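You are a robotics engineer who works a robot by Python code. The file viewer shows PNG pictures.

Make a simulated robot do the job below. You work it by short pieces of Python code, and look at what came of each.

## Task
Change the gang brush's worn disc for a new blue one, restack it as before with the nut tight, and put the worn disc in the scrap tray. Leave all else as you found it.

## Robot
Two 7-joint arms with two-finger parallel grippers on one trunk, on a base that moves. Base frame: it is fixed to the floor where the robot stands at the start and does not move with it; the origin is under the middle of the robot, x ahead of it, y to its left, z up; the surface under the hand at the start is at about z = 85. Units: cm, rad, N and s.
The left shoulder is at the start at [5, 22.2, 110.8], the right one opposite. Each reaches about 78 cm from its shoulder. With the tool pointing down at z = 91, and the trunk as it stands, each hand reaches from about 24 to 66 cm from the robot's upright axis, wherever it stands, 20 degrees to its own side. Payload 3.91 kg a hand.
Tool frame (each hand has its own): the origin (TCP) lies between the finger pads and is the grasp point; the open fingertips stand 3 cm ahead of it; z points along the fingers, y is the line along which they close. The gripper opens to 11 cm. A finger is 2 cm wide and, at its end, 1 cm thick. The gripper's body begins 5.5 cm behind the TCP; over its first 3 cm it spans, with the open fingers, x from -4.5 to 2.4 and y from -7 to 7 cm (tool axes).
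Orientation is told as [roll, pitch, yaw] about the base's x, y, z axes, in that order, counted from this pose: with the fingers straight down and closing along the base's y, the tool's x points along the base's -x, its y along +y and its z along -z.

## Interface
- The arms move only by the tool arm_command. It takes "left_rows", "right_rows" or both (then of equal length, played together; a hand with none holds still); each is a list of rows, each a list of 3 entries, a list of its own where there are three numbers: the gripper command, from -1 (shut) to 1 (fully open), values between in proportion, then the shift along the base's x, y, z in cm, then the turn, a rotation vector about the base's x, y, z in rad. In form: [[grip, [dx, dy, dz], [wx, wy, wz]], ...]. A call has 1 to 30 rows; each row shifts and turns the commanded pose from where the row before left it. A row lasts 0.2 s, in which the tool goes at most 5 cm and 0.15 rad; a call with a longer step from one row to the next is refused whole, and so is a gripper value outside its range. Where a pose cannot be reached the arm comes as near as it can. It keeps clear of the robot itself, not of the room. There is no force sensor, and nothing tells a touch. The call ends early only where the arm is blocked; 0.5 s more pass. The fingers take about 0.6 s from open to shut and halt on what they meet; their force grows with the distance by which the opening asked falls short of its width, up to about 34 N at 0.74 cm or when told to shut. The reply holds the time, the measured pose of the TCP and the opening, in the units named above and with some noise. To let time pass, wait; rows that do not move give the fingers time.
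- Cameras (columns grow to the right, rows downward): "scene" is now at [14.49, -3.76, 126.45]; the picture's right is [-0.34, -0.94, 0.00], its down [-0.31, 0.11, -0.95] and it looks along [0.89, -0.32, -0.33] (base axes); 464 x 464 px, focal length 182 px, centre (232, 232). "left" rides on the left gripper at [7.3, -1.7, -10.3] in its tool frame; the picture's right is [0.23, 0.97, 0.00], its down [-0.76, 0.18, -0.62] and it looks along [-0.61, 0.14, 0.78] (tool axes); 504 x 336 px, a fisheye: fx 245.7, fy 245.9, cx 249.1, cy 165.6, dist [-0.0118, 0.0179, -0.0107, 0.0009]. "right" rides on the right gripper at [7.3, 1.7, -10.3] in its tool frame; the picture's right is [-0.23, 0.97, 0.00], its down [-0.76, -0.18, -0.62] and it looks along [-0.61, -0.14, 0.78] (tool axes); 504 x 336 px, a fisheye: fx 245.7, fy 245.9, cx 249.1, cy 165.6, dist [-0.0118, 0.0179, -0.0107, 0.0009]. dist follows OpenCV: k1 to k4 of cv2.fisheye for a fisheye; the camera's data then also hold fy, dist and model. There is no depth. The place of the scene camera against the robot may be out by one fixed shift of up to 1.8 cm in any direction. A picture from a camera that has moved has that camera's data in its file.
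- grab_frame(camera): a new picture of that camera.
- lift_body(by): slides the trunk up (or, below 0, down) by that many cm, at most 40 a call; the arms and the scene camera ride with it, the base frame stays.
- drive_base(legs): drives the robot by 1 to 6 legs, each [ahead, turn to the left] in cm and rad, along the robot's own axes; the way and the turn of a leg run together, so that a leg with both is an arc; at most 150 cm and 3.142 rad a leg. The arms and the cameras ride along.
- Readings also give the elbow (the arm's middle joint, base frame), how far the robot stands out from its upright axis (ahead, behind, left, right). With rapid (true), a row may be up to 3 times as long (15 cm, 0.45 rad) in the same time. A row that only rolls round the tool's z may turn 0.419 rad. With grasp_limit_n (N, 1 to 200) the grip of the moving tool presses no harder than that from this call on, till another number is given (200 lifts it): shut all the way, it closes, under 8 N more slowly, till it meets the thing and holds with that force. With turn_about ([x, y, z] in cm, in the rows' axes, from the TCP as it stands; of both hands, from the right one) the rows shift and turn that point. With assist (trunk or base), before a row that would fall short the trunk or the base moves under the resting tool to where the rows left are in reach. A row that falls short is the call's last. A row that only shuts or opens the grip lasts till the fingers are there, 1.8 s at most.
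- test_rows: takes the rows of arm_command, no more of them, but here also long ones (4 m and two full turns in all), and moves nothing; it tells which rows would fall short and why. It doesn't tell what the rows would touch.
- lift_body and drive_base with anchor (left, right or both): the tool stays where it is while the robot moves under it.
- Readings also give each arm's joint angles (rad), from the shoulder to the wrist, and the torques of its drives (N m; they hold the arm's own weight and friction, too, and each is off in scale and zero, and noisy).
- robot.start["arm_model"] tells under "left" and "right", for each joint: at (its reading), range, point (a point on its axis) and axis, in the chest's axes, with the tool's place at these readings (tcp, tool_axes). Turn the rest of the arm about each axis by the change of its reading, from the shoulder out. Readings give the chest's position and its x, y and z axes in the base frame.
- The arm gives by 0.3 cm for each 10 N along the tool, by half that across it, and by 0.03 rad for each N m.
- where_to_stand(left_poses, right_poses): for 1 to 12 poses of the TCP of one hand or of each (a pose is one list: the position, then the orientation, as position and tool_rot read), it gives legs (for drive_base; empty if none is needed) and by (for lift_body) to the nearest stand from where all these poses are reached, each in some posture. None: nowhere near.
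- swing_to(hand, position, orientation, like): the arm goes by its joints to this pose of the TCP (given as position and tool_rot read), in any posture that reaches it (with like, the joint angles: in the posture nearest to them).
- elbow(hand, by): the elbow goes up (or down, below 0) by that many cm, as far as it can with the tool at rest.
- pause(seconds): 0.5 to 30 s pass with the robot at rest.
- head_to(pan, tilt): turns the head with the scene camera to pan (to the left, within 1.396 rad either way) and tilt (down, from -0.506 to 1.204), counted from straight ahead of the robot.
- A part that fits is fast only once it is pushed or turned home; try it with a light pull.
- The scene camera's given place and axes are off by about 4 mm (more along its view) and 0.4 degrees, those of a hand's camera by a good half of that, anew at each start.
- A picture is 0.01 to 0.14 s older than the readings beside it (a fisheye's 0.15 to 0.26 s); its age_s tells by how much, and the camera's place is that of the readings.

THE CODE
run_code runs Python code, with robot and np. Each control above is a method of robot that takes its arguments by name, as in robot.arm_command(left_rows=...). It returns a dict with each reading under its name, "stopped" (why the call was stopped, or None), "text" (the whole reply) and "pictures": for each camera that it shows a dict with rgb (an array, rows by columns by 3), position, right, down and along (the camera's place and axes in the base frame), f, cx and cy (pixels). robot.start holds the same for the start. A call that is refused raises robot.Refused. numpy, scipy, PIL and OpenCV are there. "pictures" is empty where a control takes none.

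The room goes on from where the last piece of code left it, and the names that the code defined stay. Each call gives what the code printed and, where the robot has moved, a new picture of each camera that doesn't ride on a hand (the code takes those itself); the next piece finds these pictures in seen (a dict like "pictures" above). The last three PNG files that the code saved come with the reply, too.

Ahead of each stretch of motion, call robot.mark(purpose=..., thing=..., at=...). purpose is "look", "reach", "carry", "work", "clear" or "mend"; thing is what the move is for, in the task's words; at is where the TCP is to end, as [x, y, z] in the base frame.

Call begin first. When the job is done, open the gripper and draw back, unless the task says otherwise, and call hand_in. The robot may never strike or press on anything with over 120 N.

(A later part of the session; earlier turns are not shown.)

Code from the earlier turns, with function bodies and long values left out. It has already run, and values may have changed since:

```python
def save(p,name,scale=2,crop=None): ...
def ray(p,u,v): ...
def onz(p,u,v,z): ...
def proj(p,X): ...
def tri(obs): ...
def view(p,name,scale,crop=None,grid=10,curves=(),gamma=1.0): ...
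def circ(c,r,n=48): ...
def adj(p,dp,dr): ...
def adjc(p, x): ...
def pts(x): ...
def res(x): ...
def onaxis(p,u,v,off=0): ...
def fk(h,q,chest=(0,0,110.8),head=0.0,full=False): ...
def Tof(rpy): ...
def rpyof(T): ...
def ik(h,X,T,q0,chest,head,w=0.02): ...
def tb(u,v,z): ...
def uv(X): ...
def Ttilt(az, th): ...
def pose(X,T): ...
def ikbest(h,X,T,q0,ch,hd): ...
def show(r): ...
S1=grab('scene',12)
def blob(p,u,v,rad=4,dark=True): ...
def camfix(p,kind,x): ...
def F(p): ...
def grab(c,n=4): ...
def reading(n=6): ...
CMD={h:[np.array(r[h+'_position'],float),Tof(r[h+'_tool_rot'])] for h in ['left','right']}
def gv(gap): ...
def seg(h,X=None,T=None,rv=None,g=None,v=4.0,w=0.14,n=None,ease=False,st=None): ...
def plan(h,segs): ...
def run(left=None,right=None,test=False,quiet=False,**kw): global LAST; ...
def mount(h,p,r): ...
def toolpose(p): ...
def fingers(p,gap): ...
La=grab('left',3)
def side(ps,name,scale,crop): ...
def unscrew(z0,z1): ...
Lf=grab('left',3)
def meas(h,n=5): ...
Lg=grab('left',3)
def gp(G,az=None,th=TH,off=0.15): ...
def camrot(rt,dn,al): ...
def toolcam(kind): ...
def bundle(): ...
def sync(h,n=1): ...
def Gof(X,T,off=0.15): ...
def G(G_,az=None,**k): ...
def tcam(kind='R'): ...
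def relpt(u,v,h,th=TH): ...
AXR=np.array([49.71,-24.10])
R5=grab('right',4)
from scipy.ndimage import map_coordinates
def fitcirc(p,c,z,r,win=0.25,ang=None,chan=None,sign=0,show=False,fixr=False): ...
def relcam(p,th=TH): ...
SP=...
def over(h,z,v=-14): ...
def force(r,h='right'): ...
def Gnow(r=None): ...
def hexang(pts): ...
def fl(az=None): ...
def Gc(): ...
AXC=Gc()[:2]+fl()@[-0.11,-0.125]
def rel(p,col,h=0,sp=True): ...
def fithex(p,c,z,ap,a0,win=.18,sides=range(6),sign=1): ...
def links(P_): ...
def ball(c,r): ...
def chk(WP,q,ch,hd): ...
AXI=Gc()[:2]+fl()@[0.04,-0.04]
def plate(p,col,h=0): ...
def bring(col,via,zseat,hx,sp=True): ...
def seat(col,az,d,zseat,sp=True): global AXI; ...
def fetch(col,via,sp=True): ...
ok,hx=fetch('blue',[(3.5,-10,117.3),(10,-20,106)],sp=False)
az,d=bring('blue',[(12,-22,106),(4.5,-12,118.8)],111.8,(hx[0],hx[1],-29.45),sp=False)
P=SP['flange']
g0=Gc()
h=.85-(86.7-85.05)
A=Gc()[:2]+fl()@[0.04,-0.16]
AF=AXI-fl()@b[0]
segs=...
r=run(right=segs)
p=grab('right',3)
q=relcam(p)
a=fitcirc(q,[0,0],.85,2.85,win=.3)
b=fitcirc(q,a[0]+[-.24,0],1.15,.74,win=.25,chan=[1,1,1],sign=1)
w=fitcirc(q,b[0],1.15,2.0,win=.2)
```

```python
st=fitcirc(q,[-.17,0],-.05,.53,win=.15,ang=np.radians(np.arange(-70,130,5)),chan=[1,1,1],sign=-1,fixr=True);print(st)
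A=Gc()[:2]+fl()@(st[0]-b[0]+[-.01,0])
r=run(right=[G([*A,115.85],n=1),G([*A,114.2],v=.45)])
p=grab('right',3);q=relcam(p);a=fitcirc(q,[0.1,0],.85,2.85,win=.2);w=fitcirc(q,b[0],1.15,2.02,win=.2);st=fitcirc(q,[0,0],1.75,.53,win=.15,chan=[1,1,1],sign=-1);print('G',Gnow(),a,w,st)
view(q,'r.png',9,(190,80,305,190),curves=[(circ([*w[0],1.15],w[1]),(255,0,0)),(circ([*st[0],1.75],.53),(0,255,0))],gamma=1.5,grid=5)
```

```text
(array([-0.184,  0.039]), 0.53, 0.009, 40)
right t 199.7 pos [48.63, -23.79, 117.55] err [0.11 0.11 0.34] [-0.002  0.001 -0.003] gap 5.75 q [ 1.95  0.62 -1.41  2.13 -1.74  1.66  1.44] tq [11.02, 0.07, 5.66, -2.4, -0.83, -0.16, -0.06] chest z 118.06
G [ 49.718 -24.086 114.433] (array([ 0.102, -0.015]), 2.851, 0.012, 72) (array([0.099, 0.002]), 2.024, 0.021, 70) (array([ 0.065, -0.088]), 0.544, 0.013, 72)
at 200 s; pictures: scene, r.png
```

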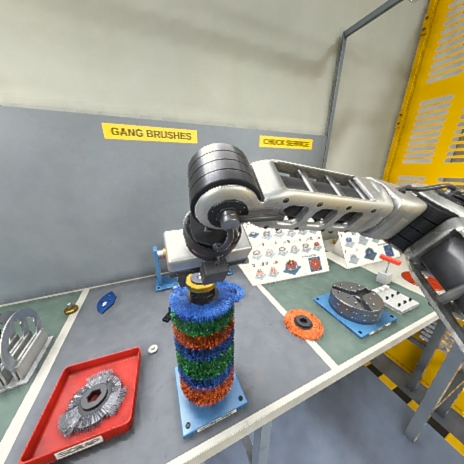

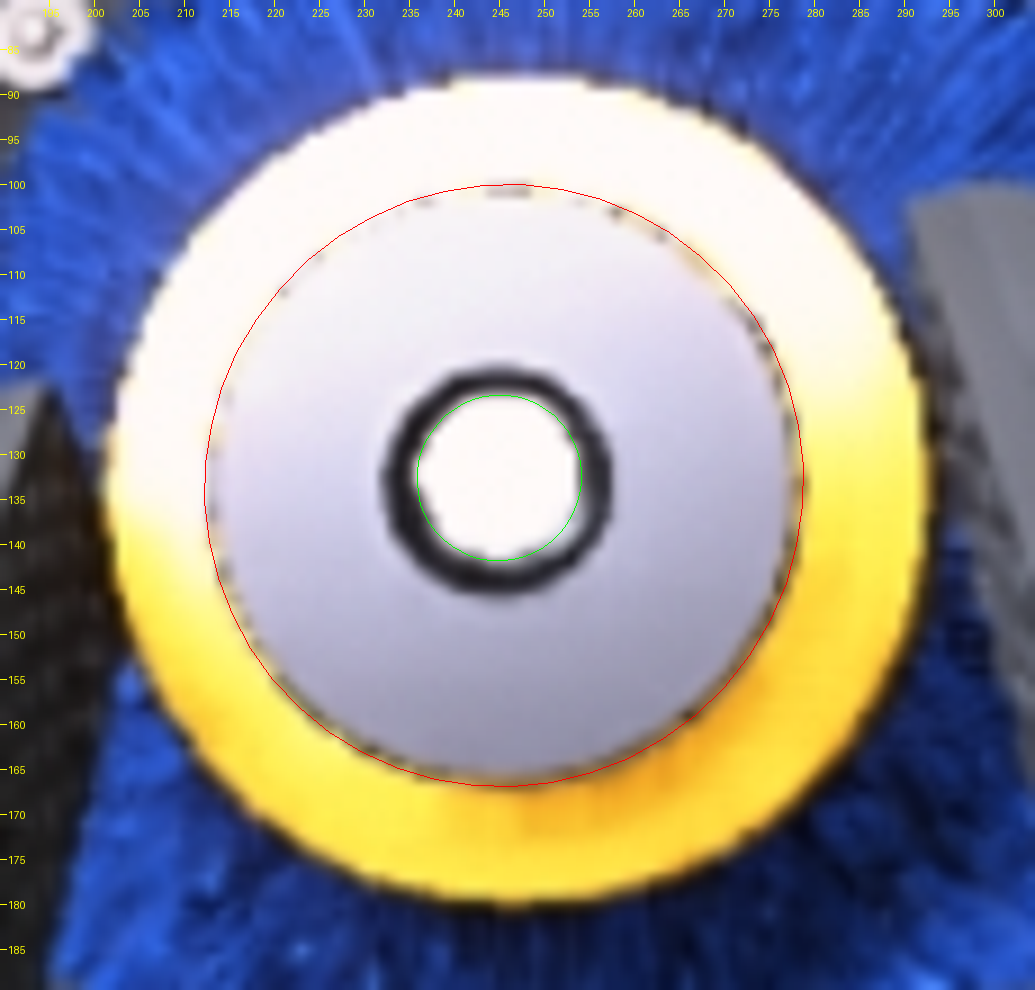

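```python
A=Gc()[:2]+fl()@[-.03,-.06]
r=run(right=[G([*A,112.62],v=.4)])
p=grab('right',3);q=relcam(p);a=fitcirc(q,[0.1,0],.85,2.85,win=.2);g=Gnow();print('G',g,a)
assert g[2]<113.15
robot.mark(purpose='clear',thing='flange and washer',at=list(map(float,gp(tb(-8,-24,118))[0])))
r=run(right=[dict(g=gv(7.6),n=1)])
RF=grab('right',3);q=relcam(RF);a=fitcirc(q,[0.1,0],.85,2.85,win=.2);st=fitcirc(q,[0.1,0],3.2,.53,win=.15,chan=[1,1,1],sign=-1);print('G',Gnow(),a,st)
q5=relcam(R5);print('at first',fitcirc(q5,[0.17,0],.85,2.85,win=.2),fitcirc(q5,[0.2,0],3.2,.53,win=.15,chan=[1,1,1],sign=-1))
side([R5,RF],'r.png',5,(180,70,320,200))
```

```text
right t 200.8 pos [48.65, -23.79, 116.06] err [0.17 0.16 0.43] [-0.003 -0.001 -0.003] gap 5.75 q [ 1.92  0.63 -1.43  2.15 -1.77  1.64  1.46] tq [9.77, 0.05, 4.55, -2.01, -0.54, -0.11, 0.0] chest z 118.07
G [ 49.713 -24.046 113.02 ] (array([ 0.102, -0.019]), 2.85, 0.011, 72)
right t 201.4 pos [48.5, -23.85, 115.9] err [0.02 0.1  0.27] [-0.003 -0.001 -0.003] gap 7.67 q [ 1.92  0.63 -1.44  2.15 -1.78  1.64  1.46] tq [10.49, -0.37, 5.3, -2.37, -0.56, -0.06, -0.07] chest z 118.06
G [ 49.637 -24.102 112.816] (array([ 0.091, -0.009]), 2.873, 0.01, 72) (array([ 0.139, -0.036]), 0.525, 0.009, 72)
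at first (array([ 0.174, -0.003]), 2.858, 0.01, 72) (array([0.179, 0.005]), 0.517, 0.012, 71)
at 201 s; pictures: scene, r.png
```

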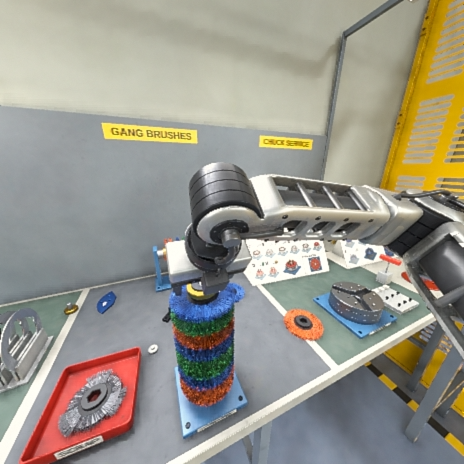

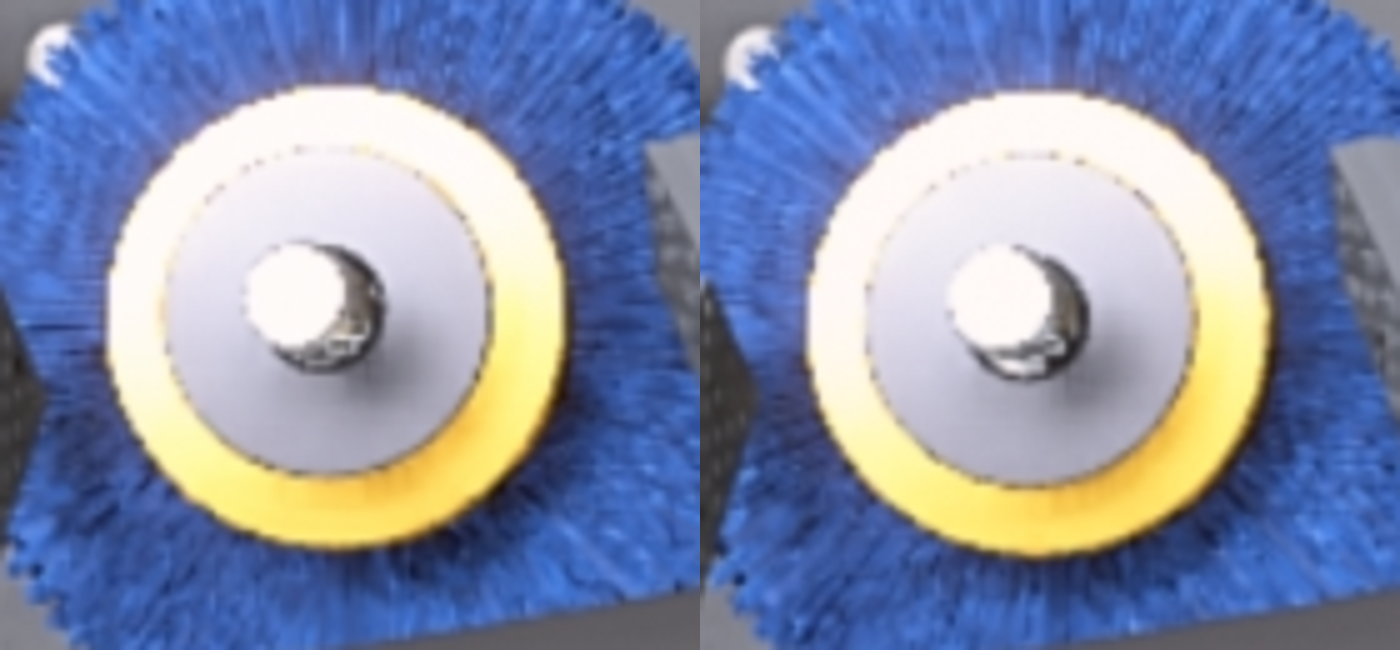

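```python
g0=Gc()
r=run(right=[G([*g0[:2],114.5],v=1.5),G([*g0[:2],118],v=3.5),G(tb(-2,-25,119),v=4.5,g=1.0,ease=True)])
def lrel(p):
    """left picture with the camera placed in a level frame at the TCP: x = the tool's x (camera side), y = minus the tool's y, z up"""
    T=np.diag([1.,-1,-1]);q=dict(tcam('L'));q['position']=T@q['position']
    for k in['right','down','along']: q[k]=T@q[k]
    q['rgb']=p['rgb'];return q
AL=np.radians(np.arange(-60,61,3))
for nm,p,z in [('La',La,117.1),('Lf',Lf,117.97),('Lg',Lg,118.44)]:
    q=lrel(p);print(nm,'nut',fitcirc(q,[0,0],-1.0,2.2,win=.25,ang=np.radians(np.r_[-60:61:3,120:241:3])),'hole',fitcirc(q,[0,0],-1.0,.68,win=.15,chan=[1,1,1],sign=1),'flange',fitcirc(q,[0,0],113.7-z,2.85,win=.3,ang=AL,chan=[1,.5,-1.5],sign=-1,fixr=True))
sync('left');print(CMD['left'][0],rpyof(CMD['left'][1]))
YN=1.30
robot.mark(purpose='carry',thing='nut, onto the stud',at=[49.73,-24.15,117.65])
r=run(left=[dict(X=[50.6,-19,122.8],T=Tof([0,0,YN]),v=4.5),dict(X=[49.73,-24.12,122.3],v=2.2),dict(X=[49.73,-24.12,120.0],v=.9,ease=True)])
Lh=grab('left',3);q=lrel(Lh);z=meas('left',1)[0][2]
n=fitcirc(q,[0,0],-1.0,2.2,win=.25,ang=np.radians(np.r_[-60:61:3,120:241:3]));f=fitcirc(q,[0,0],113.7-120,2.85,win=.4,ang=np.radians(np.arange(-85,86,3)),chan=[1,.5,-1.5],sign=-1,fixr=True);print(z,n,f)
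view(q,'l.png',7,(170,30,330,190),curves=[(circ([*n[0],-1],n[1]),(255,0,0)),(circ([*f[0],113.7-120],2.85),(0,255,0))])
Sh=grab('scene',4);Rh=grab('right',4);view(F(Sh),'s.png',12,(165,235,240,310),curves=[(circ([*AXR,116.15],.55),(255,0,0))]);view(F(Rh),'r.png',7,(0,60,130,220))
```

```text
right t 203.8 pos [40.39, -47.56, 122.29] err [0.22 0.15 0.28] [-0.001 -0.002  0.002] gap 11.01 q [ 1.93  1.37 -1.23  2.04 -1.56  1.64  0.62] tq [6.7, -3.22, 4.89, -1.55, -0.4, -0.33, -0.01] chest z 118.09
La nut (array([-0.068, -0.037]), 2.195, 0.016, 81) hole (array([-0.058, -0.016]), 0.679, 0.006, 72) flange (array([ 0.085, -0.019]), 2.85, 0.011, 41)
Lf nut (array([-0.083, -0.077]), 2.237, 0.017, 80) hole (array([-0.054, -0.063]), 0.653, 0.012, 72) flange (array([ 0.212, -0.007]), 2.85, 0.014, 41)
Lg nut (array([-0.082, -0.068]), 2.226, 0.018, 80) hole (array([-0.069, -0.062]), 0.66, 0.013, 72) flange (array([ 0.219, -0.047]), 2.85, 0.015, 41)
[ 56.21   15.148 123.256] [ 0.002 -0.002  1.273]
left t 207.3 pos [49.73, -24.1, 119.85] err [ 0.    0.02 -0.15] [ 0.003 -0.003  0.002] gap 4.3 q [ 2.28 -0.18 -1.92  1.    2.4  -1.61  2.68] tq [9.12, 4.58, 4.57, -3.74, -0.03, 0.05, 0.12] chest z 118.03
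119.92607560421803 (array([-0.088, -0.083]), 2.229, 0.021, 81) (array([ 0.063, -0.113]), 2.85, 0.017, 54)
at 207 s; pictures: scene, l.png, s.png, r.png
```

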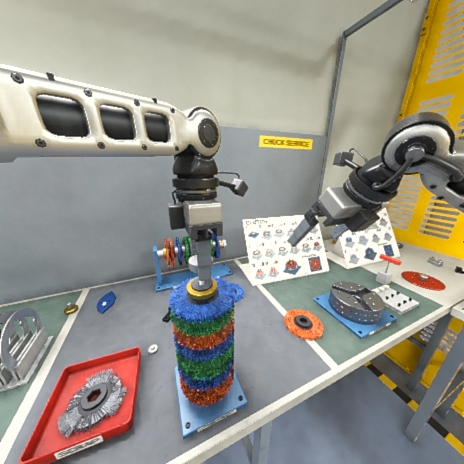

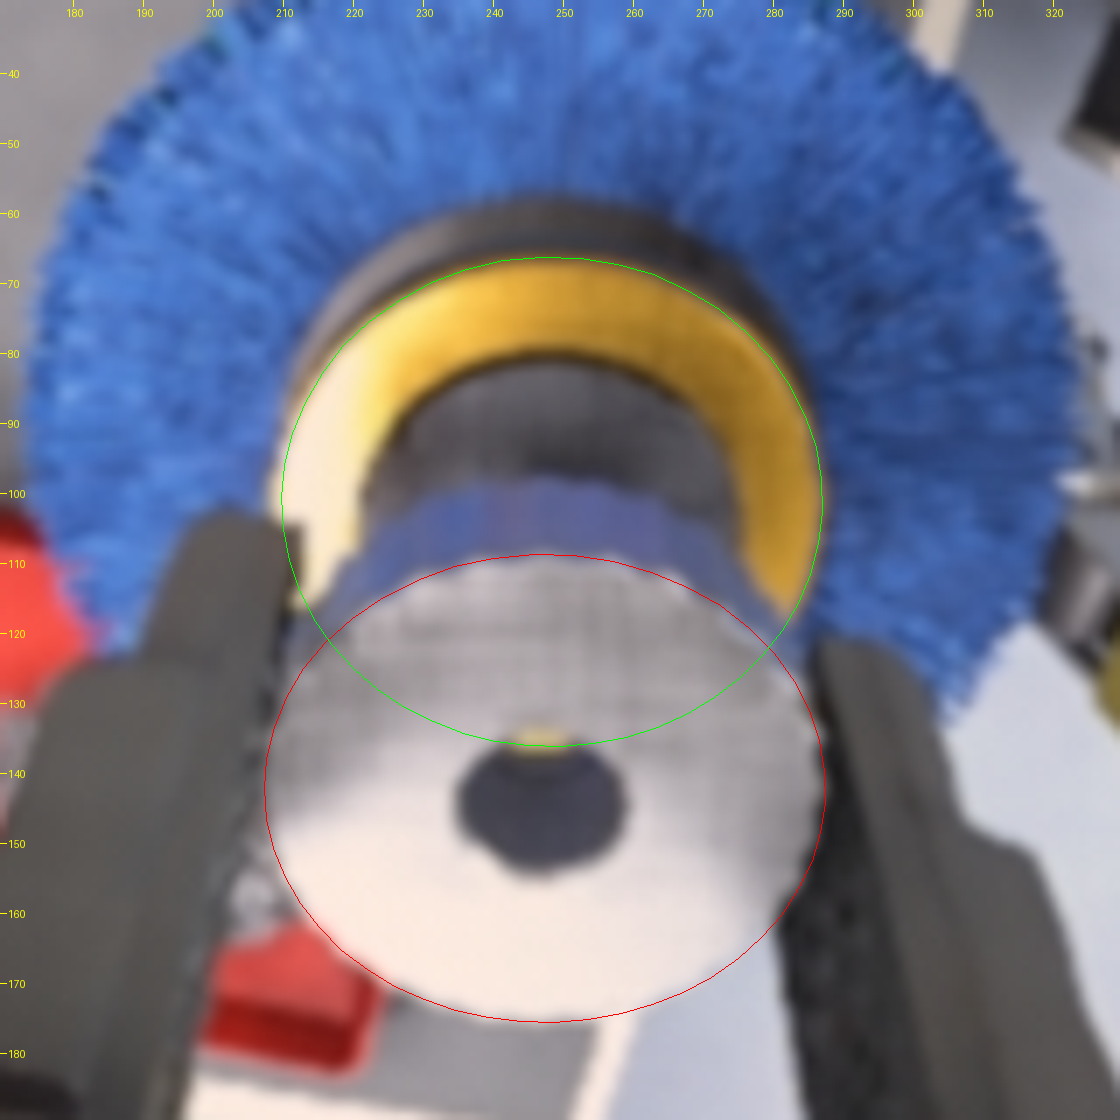

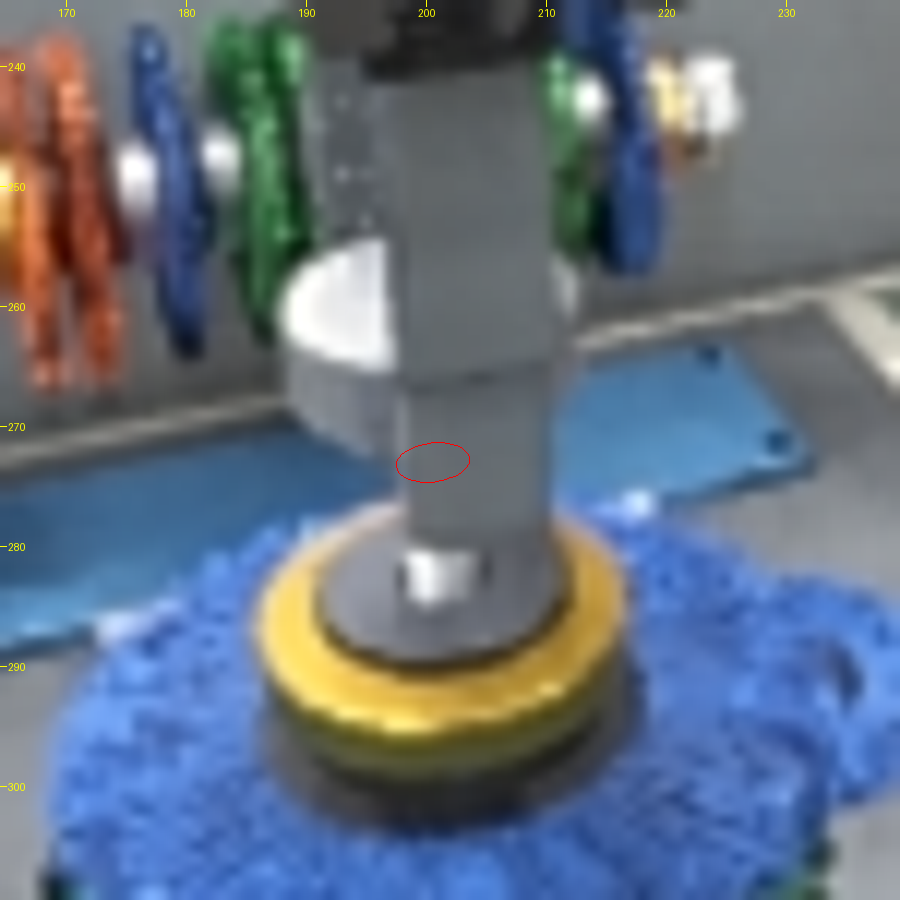

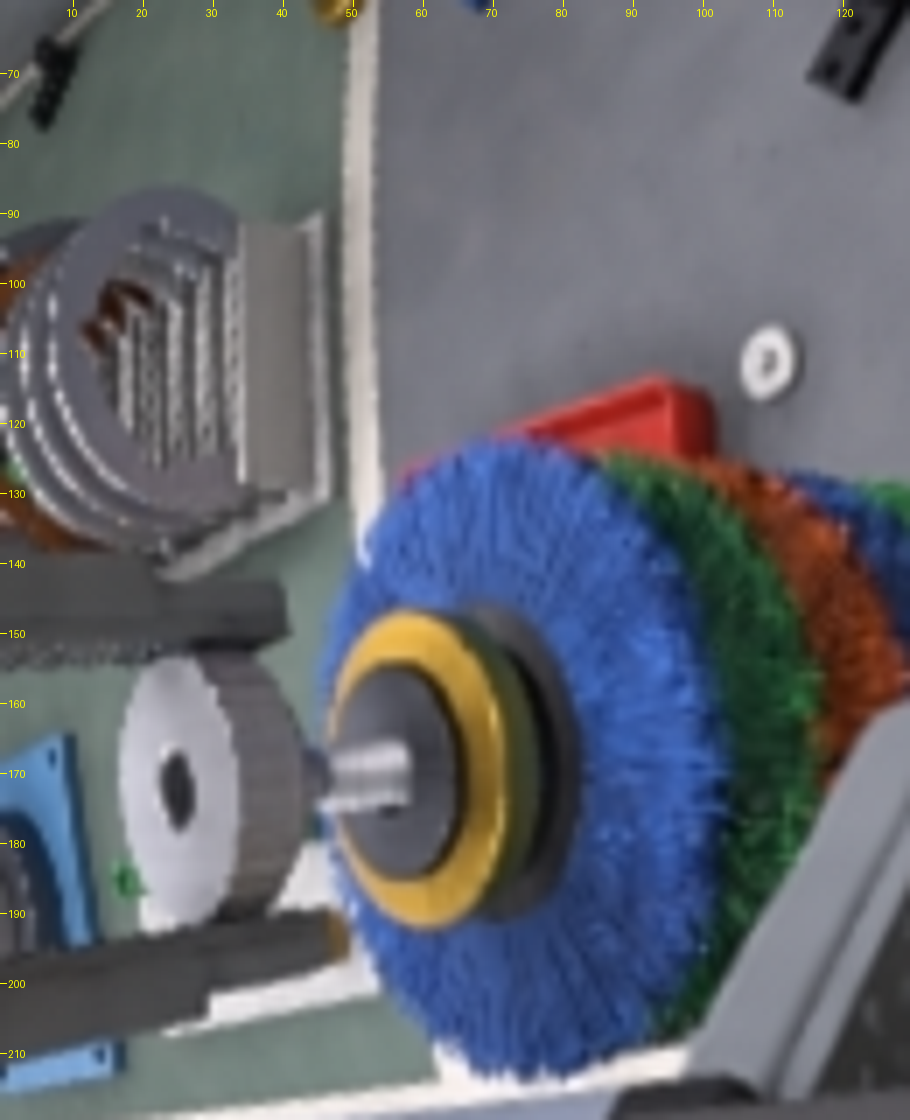

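```python
def zL(r): return (r['left_position'][2]+meas('left',1)[0][2])/2
def nutrel(p,z):
    q=lrel(p);n=fitcirc(q,[0,0],-1.0,2.2,win=.25,ang=np.radians(np.r_[-60:61:3,120:241:3]));f=fitcirc(q,[0,0],113.7-z,2.85,win=.4,ang=AL,chan=[1,.5,-1.5],sign=-1,fixr=True);print('z',round(z,2),'nut',n,'flange',f)
r=run(left=[dict(X=[49.73,-24.14,118.4],v=.4)]);z=zL(r);Li=grab('left',3);nutrel(Li,z)
if z<118.55:
    r=run(left=[dict(X=[49.73,-24.14,117.55],v=.3)]);z=zL(r);Lj=grab('left',3);nutrel(Lj,z)
    side([Li,Lj],'l.png',4,(160,40,340,200))
else: side([Lh,Li],'l.png',4,(160,40,340,200))
```

```text
left t 208.6 pos [49.67, -24.09, 118.41] err [-0.06  0.05  0.01] [ 0.002 -0.005  0.002] gap 4.3 q [ 2.28 -0.17 -1.96  1.04  2.41 -1.56  2.69] tq [8.9, 4.34, 4.95, -3.52, 0.07, 0.07, 0.04] chest z 117.89
z 118.37 nut (array([-0.087, -0.073]), 2.23, 0.018, 80) flange (array([ 0.118, -0.037]), 2.85, 0.011, 41)
left t 209.4 pos [49.76, -24.12, 117.76] err [0.03 0.02 0.21] [ 0.001 -0.003  0.004] gap 4.31 q [ 2.27 -0.17 -1.96  1.06  2.4  -1.54  2.7 ] tq [7.17, 2.07, 4.65, -1.79, 0.69, -0.38, 0.06] chest z 117.91
z 117.77 nut (array([-0.084, -0.071]), 2.23, 0.019, 81) flange (array([ 0.123, -0.115]), 2.85, 0.01, 41)
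at 209 s; pictures: scene, l.png
```

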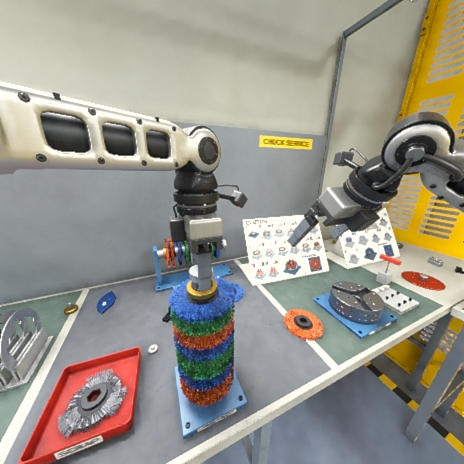

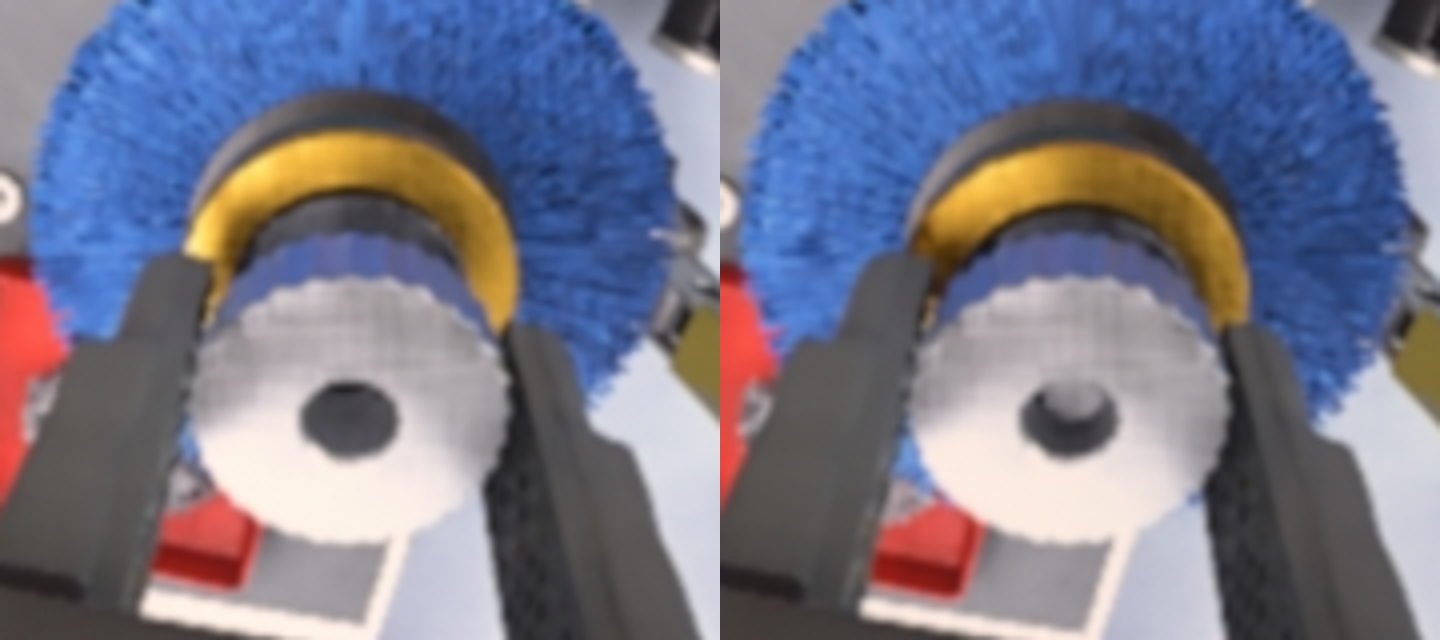

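```python
robot.mark(purpose='work',thing='nut',at=[49.73,-24.14,117.1])
r=run(left=[dict(X=[49.72,-24.14,117.42],rv=[0,0,-5.55],w=.38)],rapid=True);z=zL(r);Lk=grab('left',3);nutrel(Lk,z)
side([Lj,Lk],'l.png',5,(180,60,320,200))
```

```text
left t 212.7 pos [49.66, -24.09, 117.47] err [-0.06  0.05  0.05] [0.003 0.    0.008] gap 4.3 q [ 1.91 -0.13 -1.38  1.06  1.8  -1.86 -2.66] tq [8.09, 0.98, 5.29, -0.55, 0.12, -0.12, -0.03] chest z 118.09
z 117.57 nut (array([-0.094, -0.064]), 2.219, 0.019, 82) flange (array([ 0.083, -0.015]), 2.85, 0.006, 41)
at 213 s; pictures: scene, l.png
```

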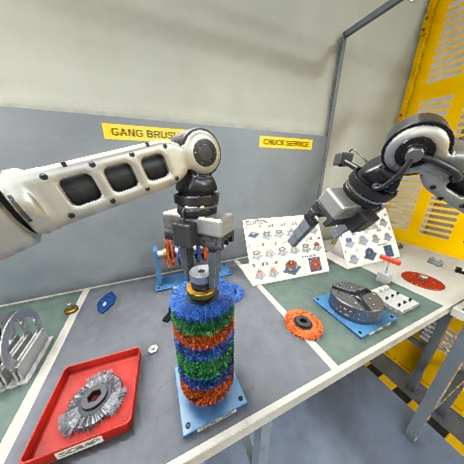

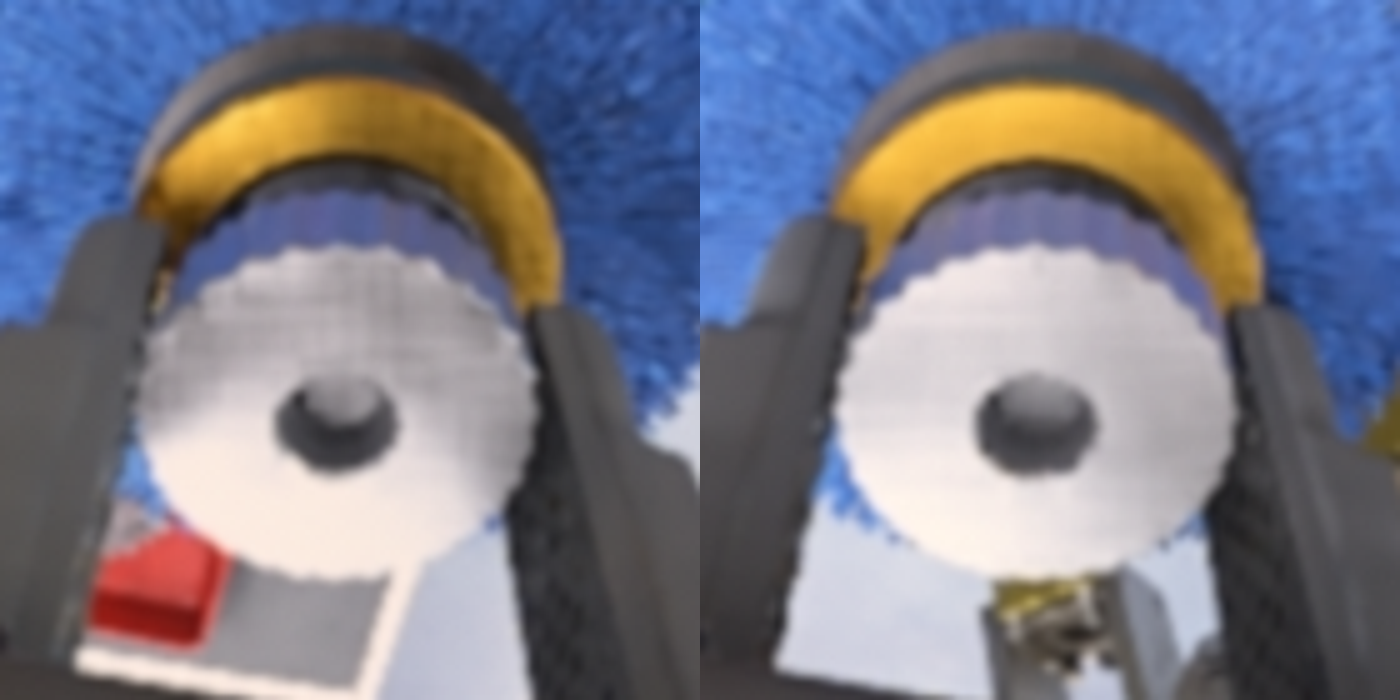

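```python
NX=np.array([49.72,-24.14])
def regrip(z0):
    sync('left')
    r=run(left=[dict(g=gv(5.8),n=1),dict(X=[*NX,z0],rv=[0,0,YN-ycur()],w=.43),dict(g=-1,n=1)],rapid=True);return r
YC=YN-5.55
def ycur(): return YC
def screw(a,dz,w=.38):
    global YC
    X=CMD['left'][0].copy();X[2]-=dz
    r=run(left=[dict(X=X,rv=[0,0,-a],w=w)],rapid=True);YC-=a;z=zL(r);p=grab('left',3);nutrel(p,z);return r,p,z
pics=[Lk];z0=117.5
for i in range(2):
    r=regrip(z0);YC=YN
    r,p,z=screw(5.55,.2);pics.append(p);z0-=.16
    if r['stopped'] or abs(r['left_joint torques'][6])>.3: break
side(pics+[La],'l.png',4.5,(205,95,290,185))
```

```text
left t 216.7 pos [49.75, -24.2, 117.24] err [ 0.03 -0.06 -0.26] [-0.005 -0.002 -0.004] gap 4.33 q [ 2.26 -0.16 -1.96  1.08  2.39 -1.53  2.7 ] tq [8.73, 3.75, 4.99, -2.53, 0.31, -0.29, -0.06] chest z 118.0
left t 220.2 pos [49.7, -24.2, 117.02] err [-0.02 -0.06 -0.28] [-0.001 -0.005 -0.013] gap 4.33 q [ 1.9  -0.13 -1.39  1.08  1.8  -1.84 -2.67] tq [9.13, 1.31, 6.89, -0.35, 0.27, -0.37, -0.02] chest z 117.85
z 117.06 nut (array([0.211, 0.185]), 2.28, 0.022, 40) flange (array([-0.027, -0.026]), 2.85, 0.007, 41)
left t 224.1 pos [49.8, -23.9, 117.24] err [ 0.08  0.24 -0.1 ] [ 0.004 -0.003  0.011] gap 4.34 q [ 2.25 -0.16 -1.94  1.08  2.38 -1.54  2.71] tq [9.76, 3.23, 6.34, -3.0, 0.56, 0.07, 0.01] chest z 117.96
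left t 227.6 pos [49.65, -24.09, 117.14] err [-0.07  0.05  0.  ] [-0.001 -0.001  0.004] gap 4.34 q [ 1.9  -0.12 -1.38  1.09  1.8  -1.85 -2.66] tq [9.25, 2.67, 6.5, -0.1, 0.22, -0.54, -0.05] chest z 117.93
z 117.16 nut (array([-0.127, -0.086]), 2.26, 0.019, 82) flange (array([ 0.136, -0.03 ]), 2.85, 0.008, 41)
at 228 s; pictures: scene, l.png
```

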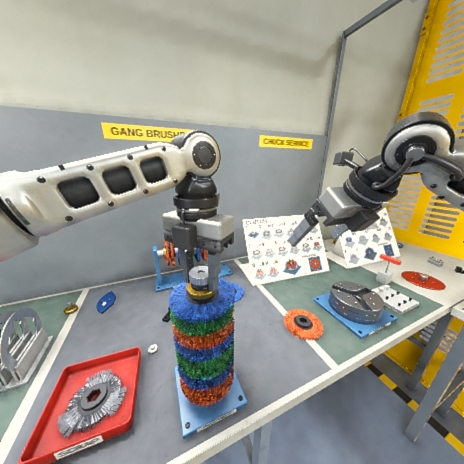

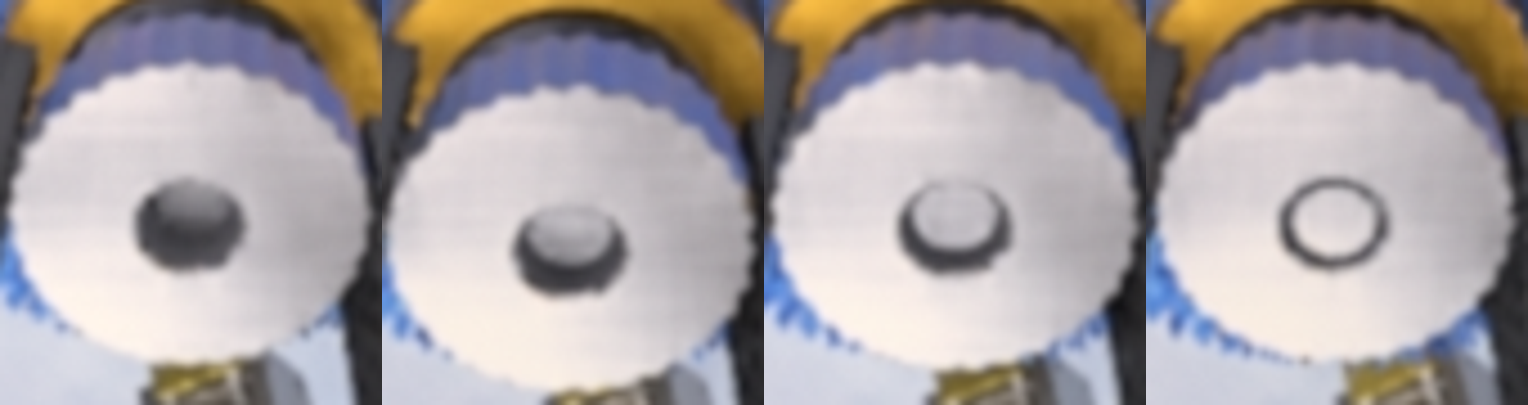

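```python
r=regrip(117.25);YC=YN;pics=[pics[-1]]
for a in (3.4,2.15):
    r,p,z=screw(a,.035*a,w=.33);pics.append(p)
    if r['stopped'] or abs(r['left_joint torques'][6])>.3: break
side(pics+[La],'l.png',4.5,(205,95,290,185))
```

```text
left t 231.5 pos [49.7, -24.21, 117.28] err [-0.02 -0.07  0.03] [-0.    -0.003  0.006] gap 4.35 q [ 2.25 -0.16 -1.93  1.08  2.36 -1.54  2.72] tq [8.53, 3.0, 5.66, -2.72, 0.61, -0.17, 0.01] chest z 117.89
left t 234.2 pos [49.65, -24.35, 117.11] err [-0.07 -0.21 -0.02] [-0.004  0.005  0.003] gap 4.35 q [ 1.98 -0.12 -1.51  1.06  1.93 -1.77 -0.54] tq [8.55, 1.88, 6.11, 0.12, 0.5, -0.27, -0.04] chest z 117.96
z 117.21 nut (array([-0.132, -0.065]), 2.229, 0.02, 68) flange (array([0.113, 0.051]), 2.85, 0.01, 41)
left t 235.9 pos [49.71, -24.13, 117.14] err [-0.01  0.01  0.08] [-0.    -0.002  0.006] gap 4.35 q [ 1.9  -0.13 -1.38  1.08  1.79 -1.85 -2.66] tq [9.09, 1.27, 6.95, 0.02, 0.42, -0.3, -0.06] chest z 117.98
z 117.17 nut (array([-0.147, -0.062]), 2.225, 0.019, 82) flange (array([ 0.013, -0.024]), 2.85, 0.007, 41)
at 236 s; pictures: scene, l.png
```

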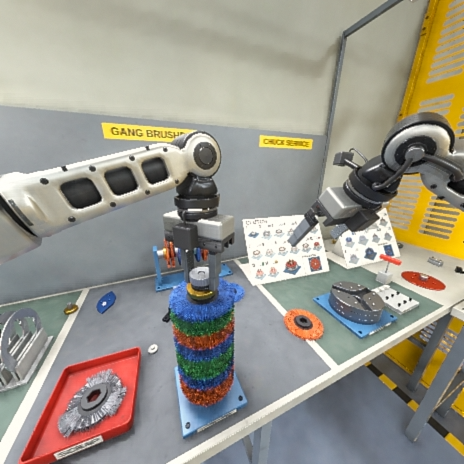

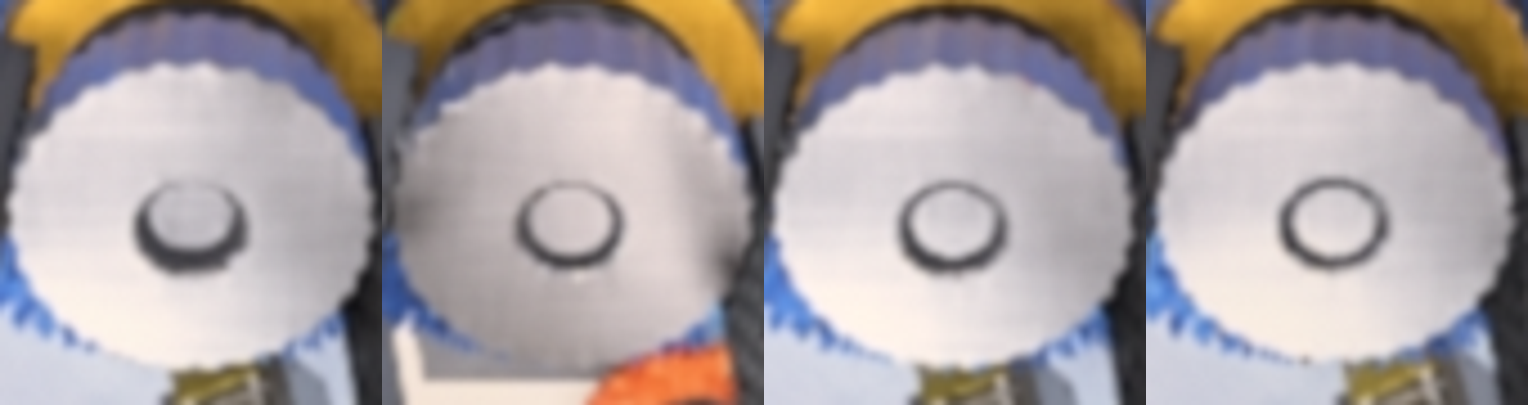

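```python
r=regrip(117.22);YC=YN;pics=[pics[-1]]
for a in (1.8,1.0,1.0,.9,.8):
    r,p,z=screw(a,.025*a,w=.25);pics.append(p)
    if r['stopped'] or abs(r['left_joint torques'][6])>.25: break
print(r['text'][:400])
side(pics[-4:]+[La],'l.png',4,(205,95,290,185))
```

```text
left t 239.9 pos [49.75, -24.1, 117.09] err [ 0.03  0.04 -0.13] [ 0.002 -0.002  0.003] gap 4.35 q [ 2.29 -0.17 -2.    1.09  2.44 -1.5   2.69] tq [8.95, 3.02, 5.86, -2.85, 0.7, -0.38, 0.01] chest z 118.06
left t 241.9 pos [49.71, -24.3, 117.05] err [-0.01 -0.16 -0.12] [ 0.    -0.003  0.005] gap 4.35 q [ 2.12 -0.12 -1.74  1.08  2.16 -1.63  1.  ] tq [9.01, 3.04, 6.4, -1.18, 0.63, -0.48, -0.06] chest z 118.01
z 117.09 nut (array([-0.15 , -0.083]), 2.272, 0.025, 80) flange (array([ 0.202, -0.051]), 2.85, 0.009, 41)
left t 243.2 pos [49.66, -24.34, 117.02] err [-0.06 -0.2  -0.13] [-0.004 -0.002  0.011] gap 4.35 q [ 2.05 -0.11 -1.62  1.08  2.05 -1.7   0.04] tq [9.34, 1.69, 6.26, -0.82, 0.52, -0.62, -0.15] chest z 118.04
z 117.02 nut (array([-0.155, -0.059]), 2.237, 0.015, 82) flange (array([0.177, 0.007]), 2.85, 0.009, 41)
left t 244.3 pos [49.72, -24.23, 117.01] err [ 0.   -0.09 -0.11] [-0.006 -0.006  0.012] gap 4.35 q [ 1.99 -0.11 -1.53  1.08  1.95 -1.75 -0.93] tq [9.0, 1.76, 7.03, -0.35, 0.46, -0.33, -0.58] chest z 118.0
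z 117.03 nut (array([-0.266, -0.046]), 2.242, 0.02, 82) flange (array([-0.016,  0.074]), 2.85, 0.011, 41)
time_s: 244.3
left_position: [49.72, -24.23, 117.01]
left_tool_rot: [0.003, 0.002, -2.484]
left_finger_gap: 4.35
left_joint angles: [1.991, -0.112, -1.532, 1.08, 1.946, -1.751, -0.93]
left_joint torques: [9.0, 1.76, 7.03, -0.35, 0.46, -0.33, -0.58]
left_elbow: [47.37, 3.9, 129.61]
right_position: [40.25, -47.62, 122.26]
right_tool_rot: [0.0, 0.632, 2.87]
right_finger_gap: 11.01
right_joint angles:
at 244 s; pictures: scene, l.png
```

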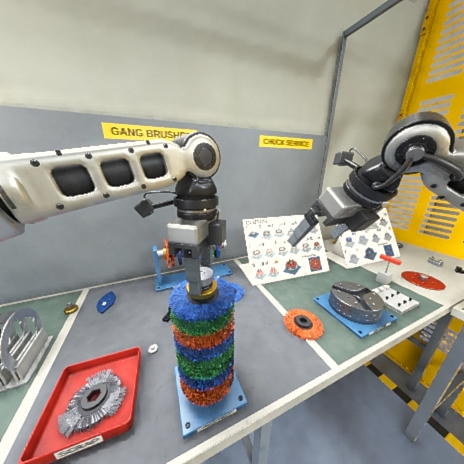

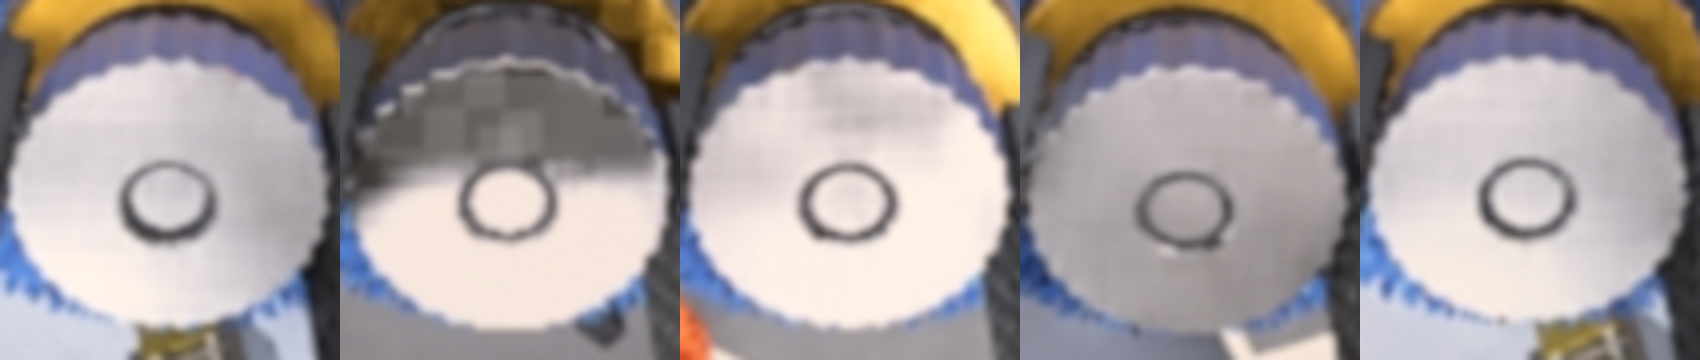

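```python
pa=pics[-1]
r,pb,z=screw(.35,0,w=.12)
def knurl(p):
    q=lrel(p);n=fitcirc(q,[-.2,-.05],-.95,2.22,win=.25,ang=np.radians(np.r_[-60:61:3,120:241:3]))
    A=np.radians(np.arange(-50,50,.5));g=p['rgb'].astype(float).mean(2);out=[]
    for rr in (2.12,2.18,2.24):
        uvp=proj(q,np.c_[n[0][0]+rr*np.cos(A),n[0][1]+rr*np.sin(A),np.full(len(A),-.95)]);out.append(map_coordinates(g,[uvp[:,1],uvp[:,0]],order=3))
    s=np.mean(out,0);s-=np.polyval(np.polyfit(A,s,4),A)
    return {N:(round(abs(c:=np.mean(s*np.exp(-1j*N*A))),1),round(np.degrees(np.angle(c))/N,1)) for N in (24,28,30,32,36)}
for p in pics[-3:]+[pb]: print(knurl(p))
side([pics[-2],pa,pb],'l.png',5.5,(200,85,295,185))
```

```text
left t 245.3 pos [49.72, -24.17, 117.01] err [ 0.   -0.03 -0.11] [-0.007 -0.002  0.008] gap 4.35 q [ 1.96 -0.12 -1.49  1.08  1.9  -1.78 -1.27] tq [9.24, 1.63, 6.68, -0.92, 0.25, -0.41, -0.36] chest z 118.0
z 116.98 nut (array([-0.204, -0.069]), 2.245, 0.016, 82) flange (array([0.048, 0.059]), 2.85, 0.008, 41)
{24: (np.float64(2.9), np.float64(-3.3)), 28: (np.float64(2.1), np.float64(5.2)), 30: (np.float64(1.8), np.float64(-0.3)), 32: (np.float64(3.5), np.float64(-0.8)), 36: (np.float64(3.2), np.float64(3.5))}
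{24: (np.float64(3.5), np.float64(6.2)), 28: (np.float64(3.5), np.float64(-2.5)), 30: (np.float64(7.1), np.float64(-1.6)), 32: (np.float64(4.5), np.float64(-1.5)), 36: (np.float64(0.6), np.float64(-3.6))}
{24: (np.float64(0.8), np.float64(-6.8)), 28: (np.float64(2.4), np.float64(0.4)), 30: (np.float64(6.1), np.float64(1.2)), 32: (np.float64(4.8), np.float64(1.0)), 36: (np.float64(2.4), np.float64(-4.1))}
{24: (np.float64(2.4), np.float64(-0.9)), 28: (np.float64(3.6), np.float64(5.2)), 30: (np.float64(6.0), np.float64(4.9)), 32: (np.float64(3.5), np.float64(4.6)), 36: (np.float64(0.8), np.float64(-2.7))}
at 245 s; pictures: scene, l.png
```

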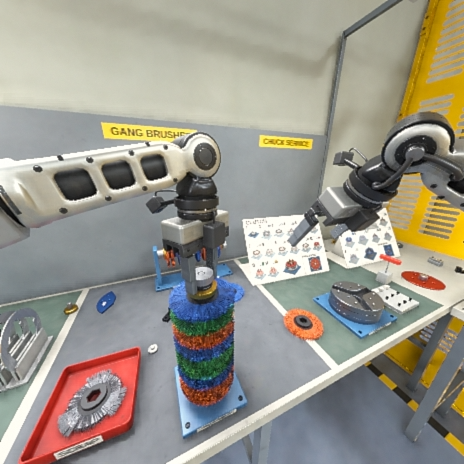

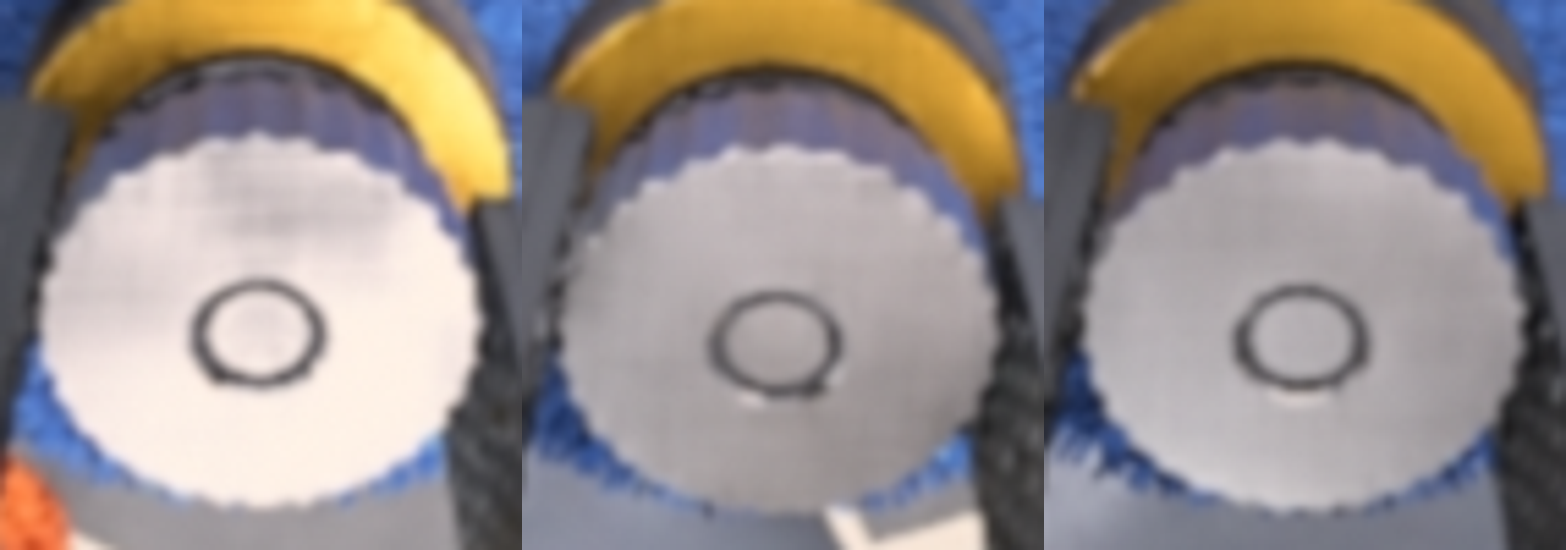

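```python
END=tb(-8,24,126)
robot.mark(purpose='clear',thing='nut',at=list(map(float,END)))
sync('left');X=CMD['left'][0]
segs=[dict(g=gv(7.5),n=1),dict(X=X+[0,0,5.5],v=2.8,g=1.0),dict(X=END,v=4.5,ease=True)]
t=run(left=segs,test=True);assert 'every row' in t['text']
r=run(left=segs)
SE=grab('scene',6);RE=grab('right',4);LE=grab('left',4)
side([S1,SE],'s.png',5.5,(145,255,265,440));side([S1,SE],'s2.png',2,(0,200,464,464));view(F(LE),'l.png',2.5,grid=0)
```

```text
10 rows: every row is in reach
left t 247.9 pos [48.28, 0.81, 125.85] err [ 0.14 -0.06 -0.15] [-0.003  0.001 -0.008] gap 10.99 q [ 2.3   0.67 -1.53  1.78  2.26 -1.9  -1.29] tq [6.95, -1.67, 5.64, -2.72, 0.06, -0.11, 0.09] chest z 118.0
at 248 s; pictures: scene, s.png, s2.png, l.png
```

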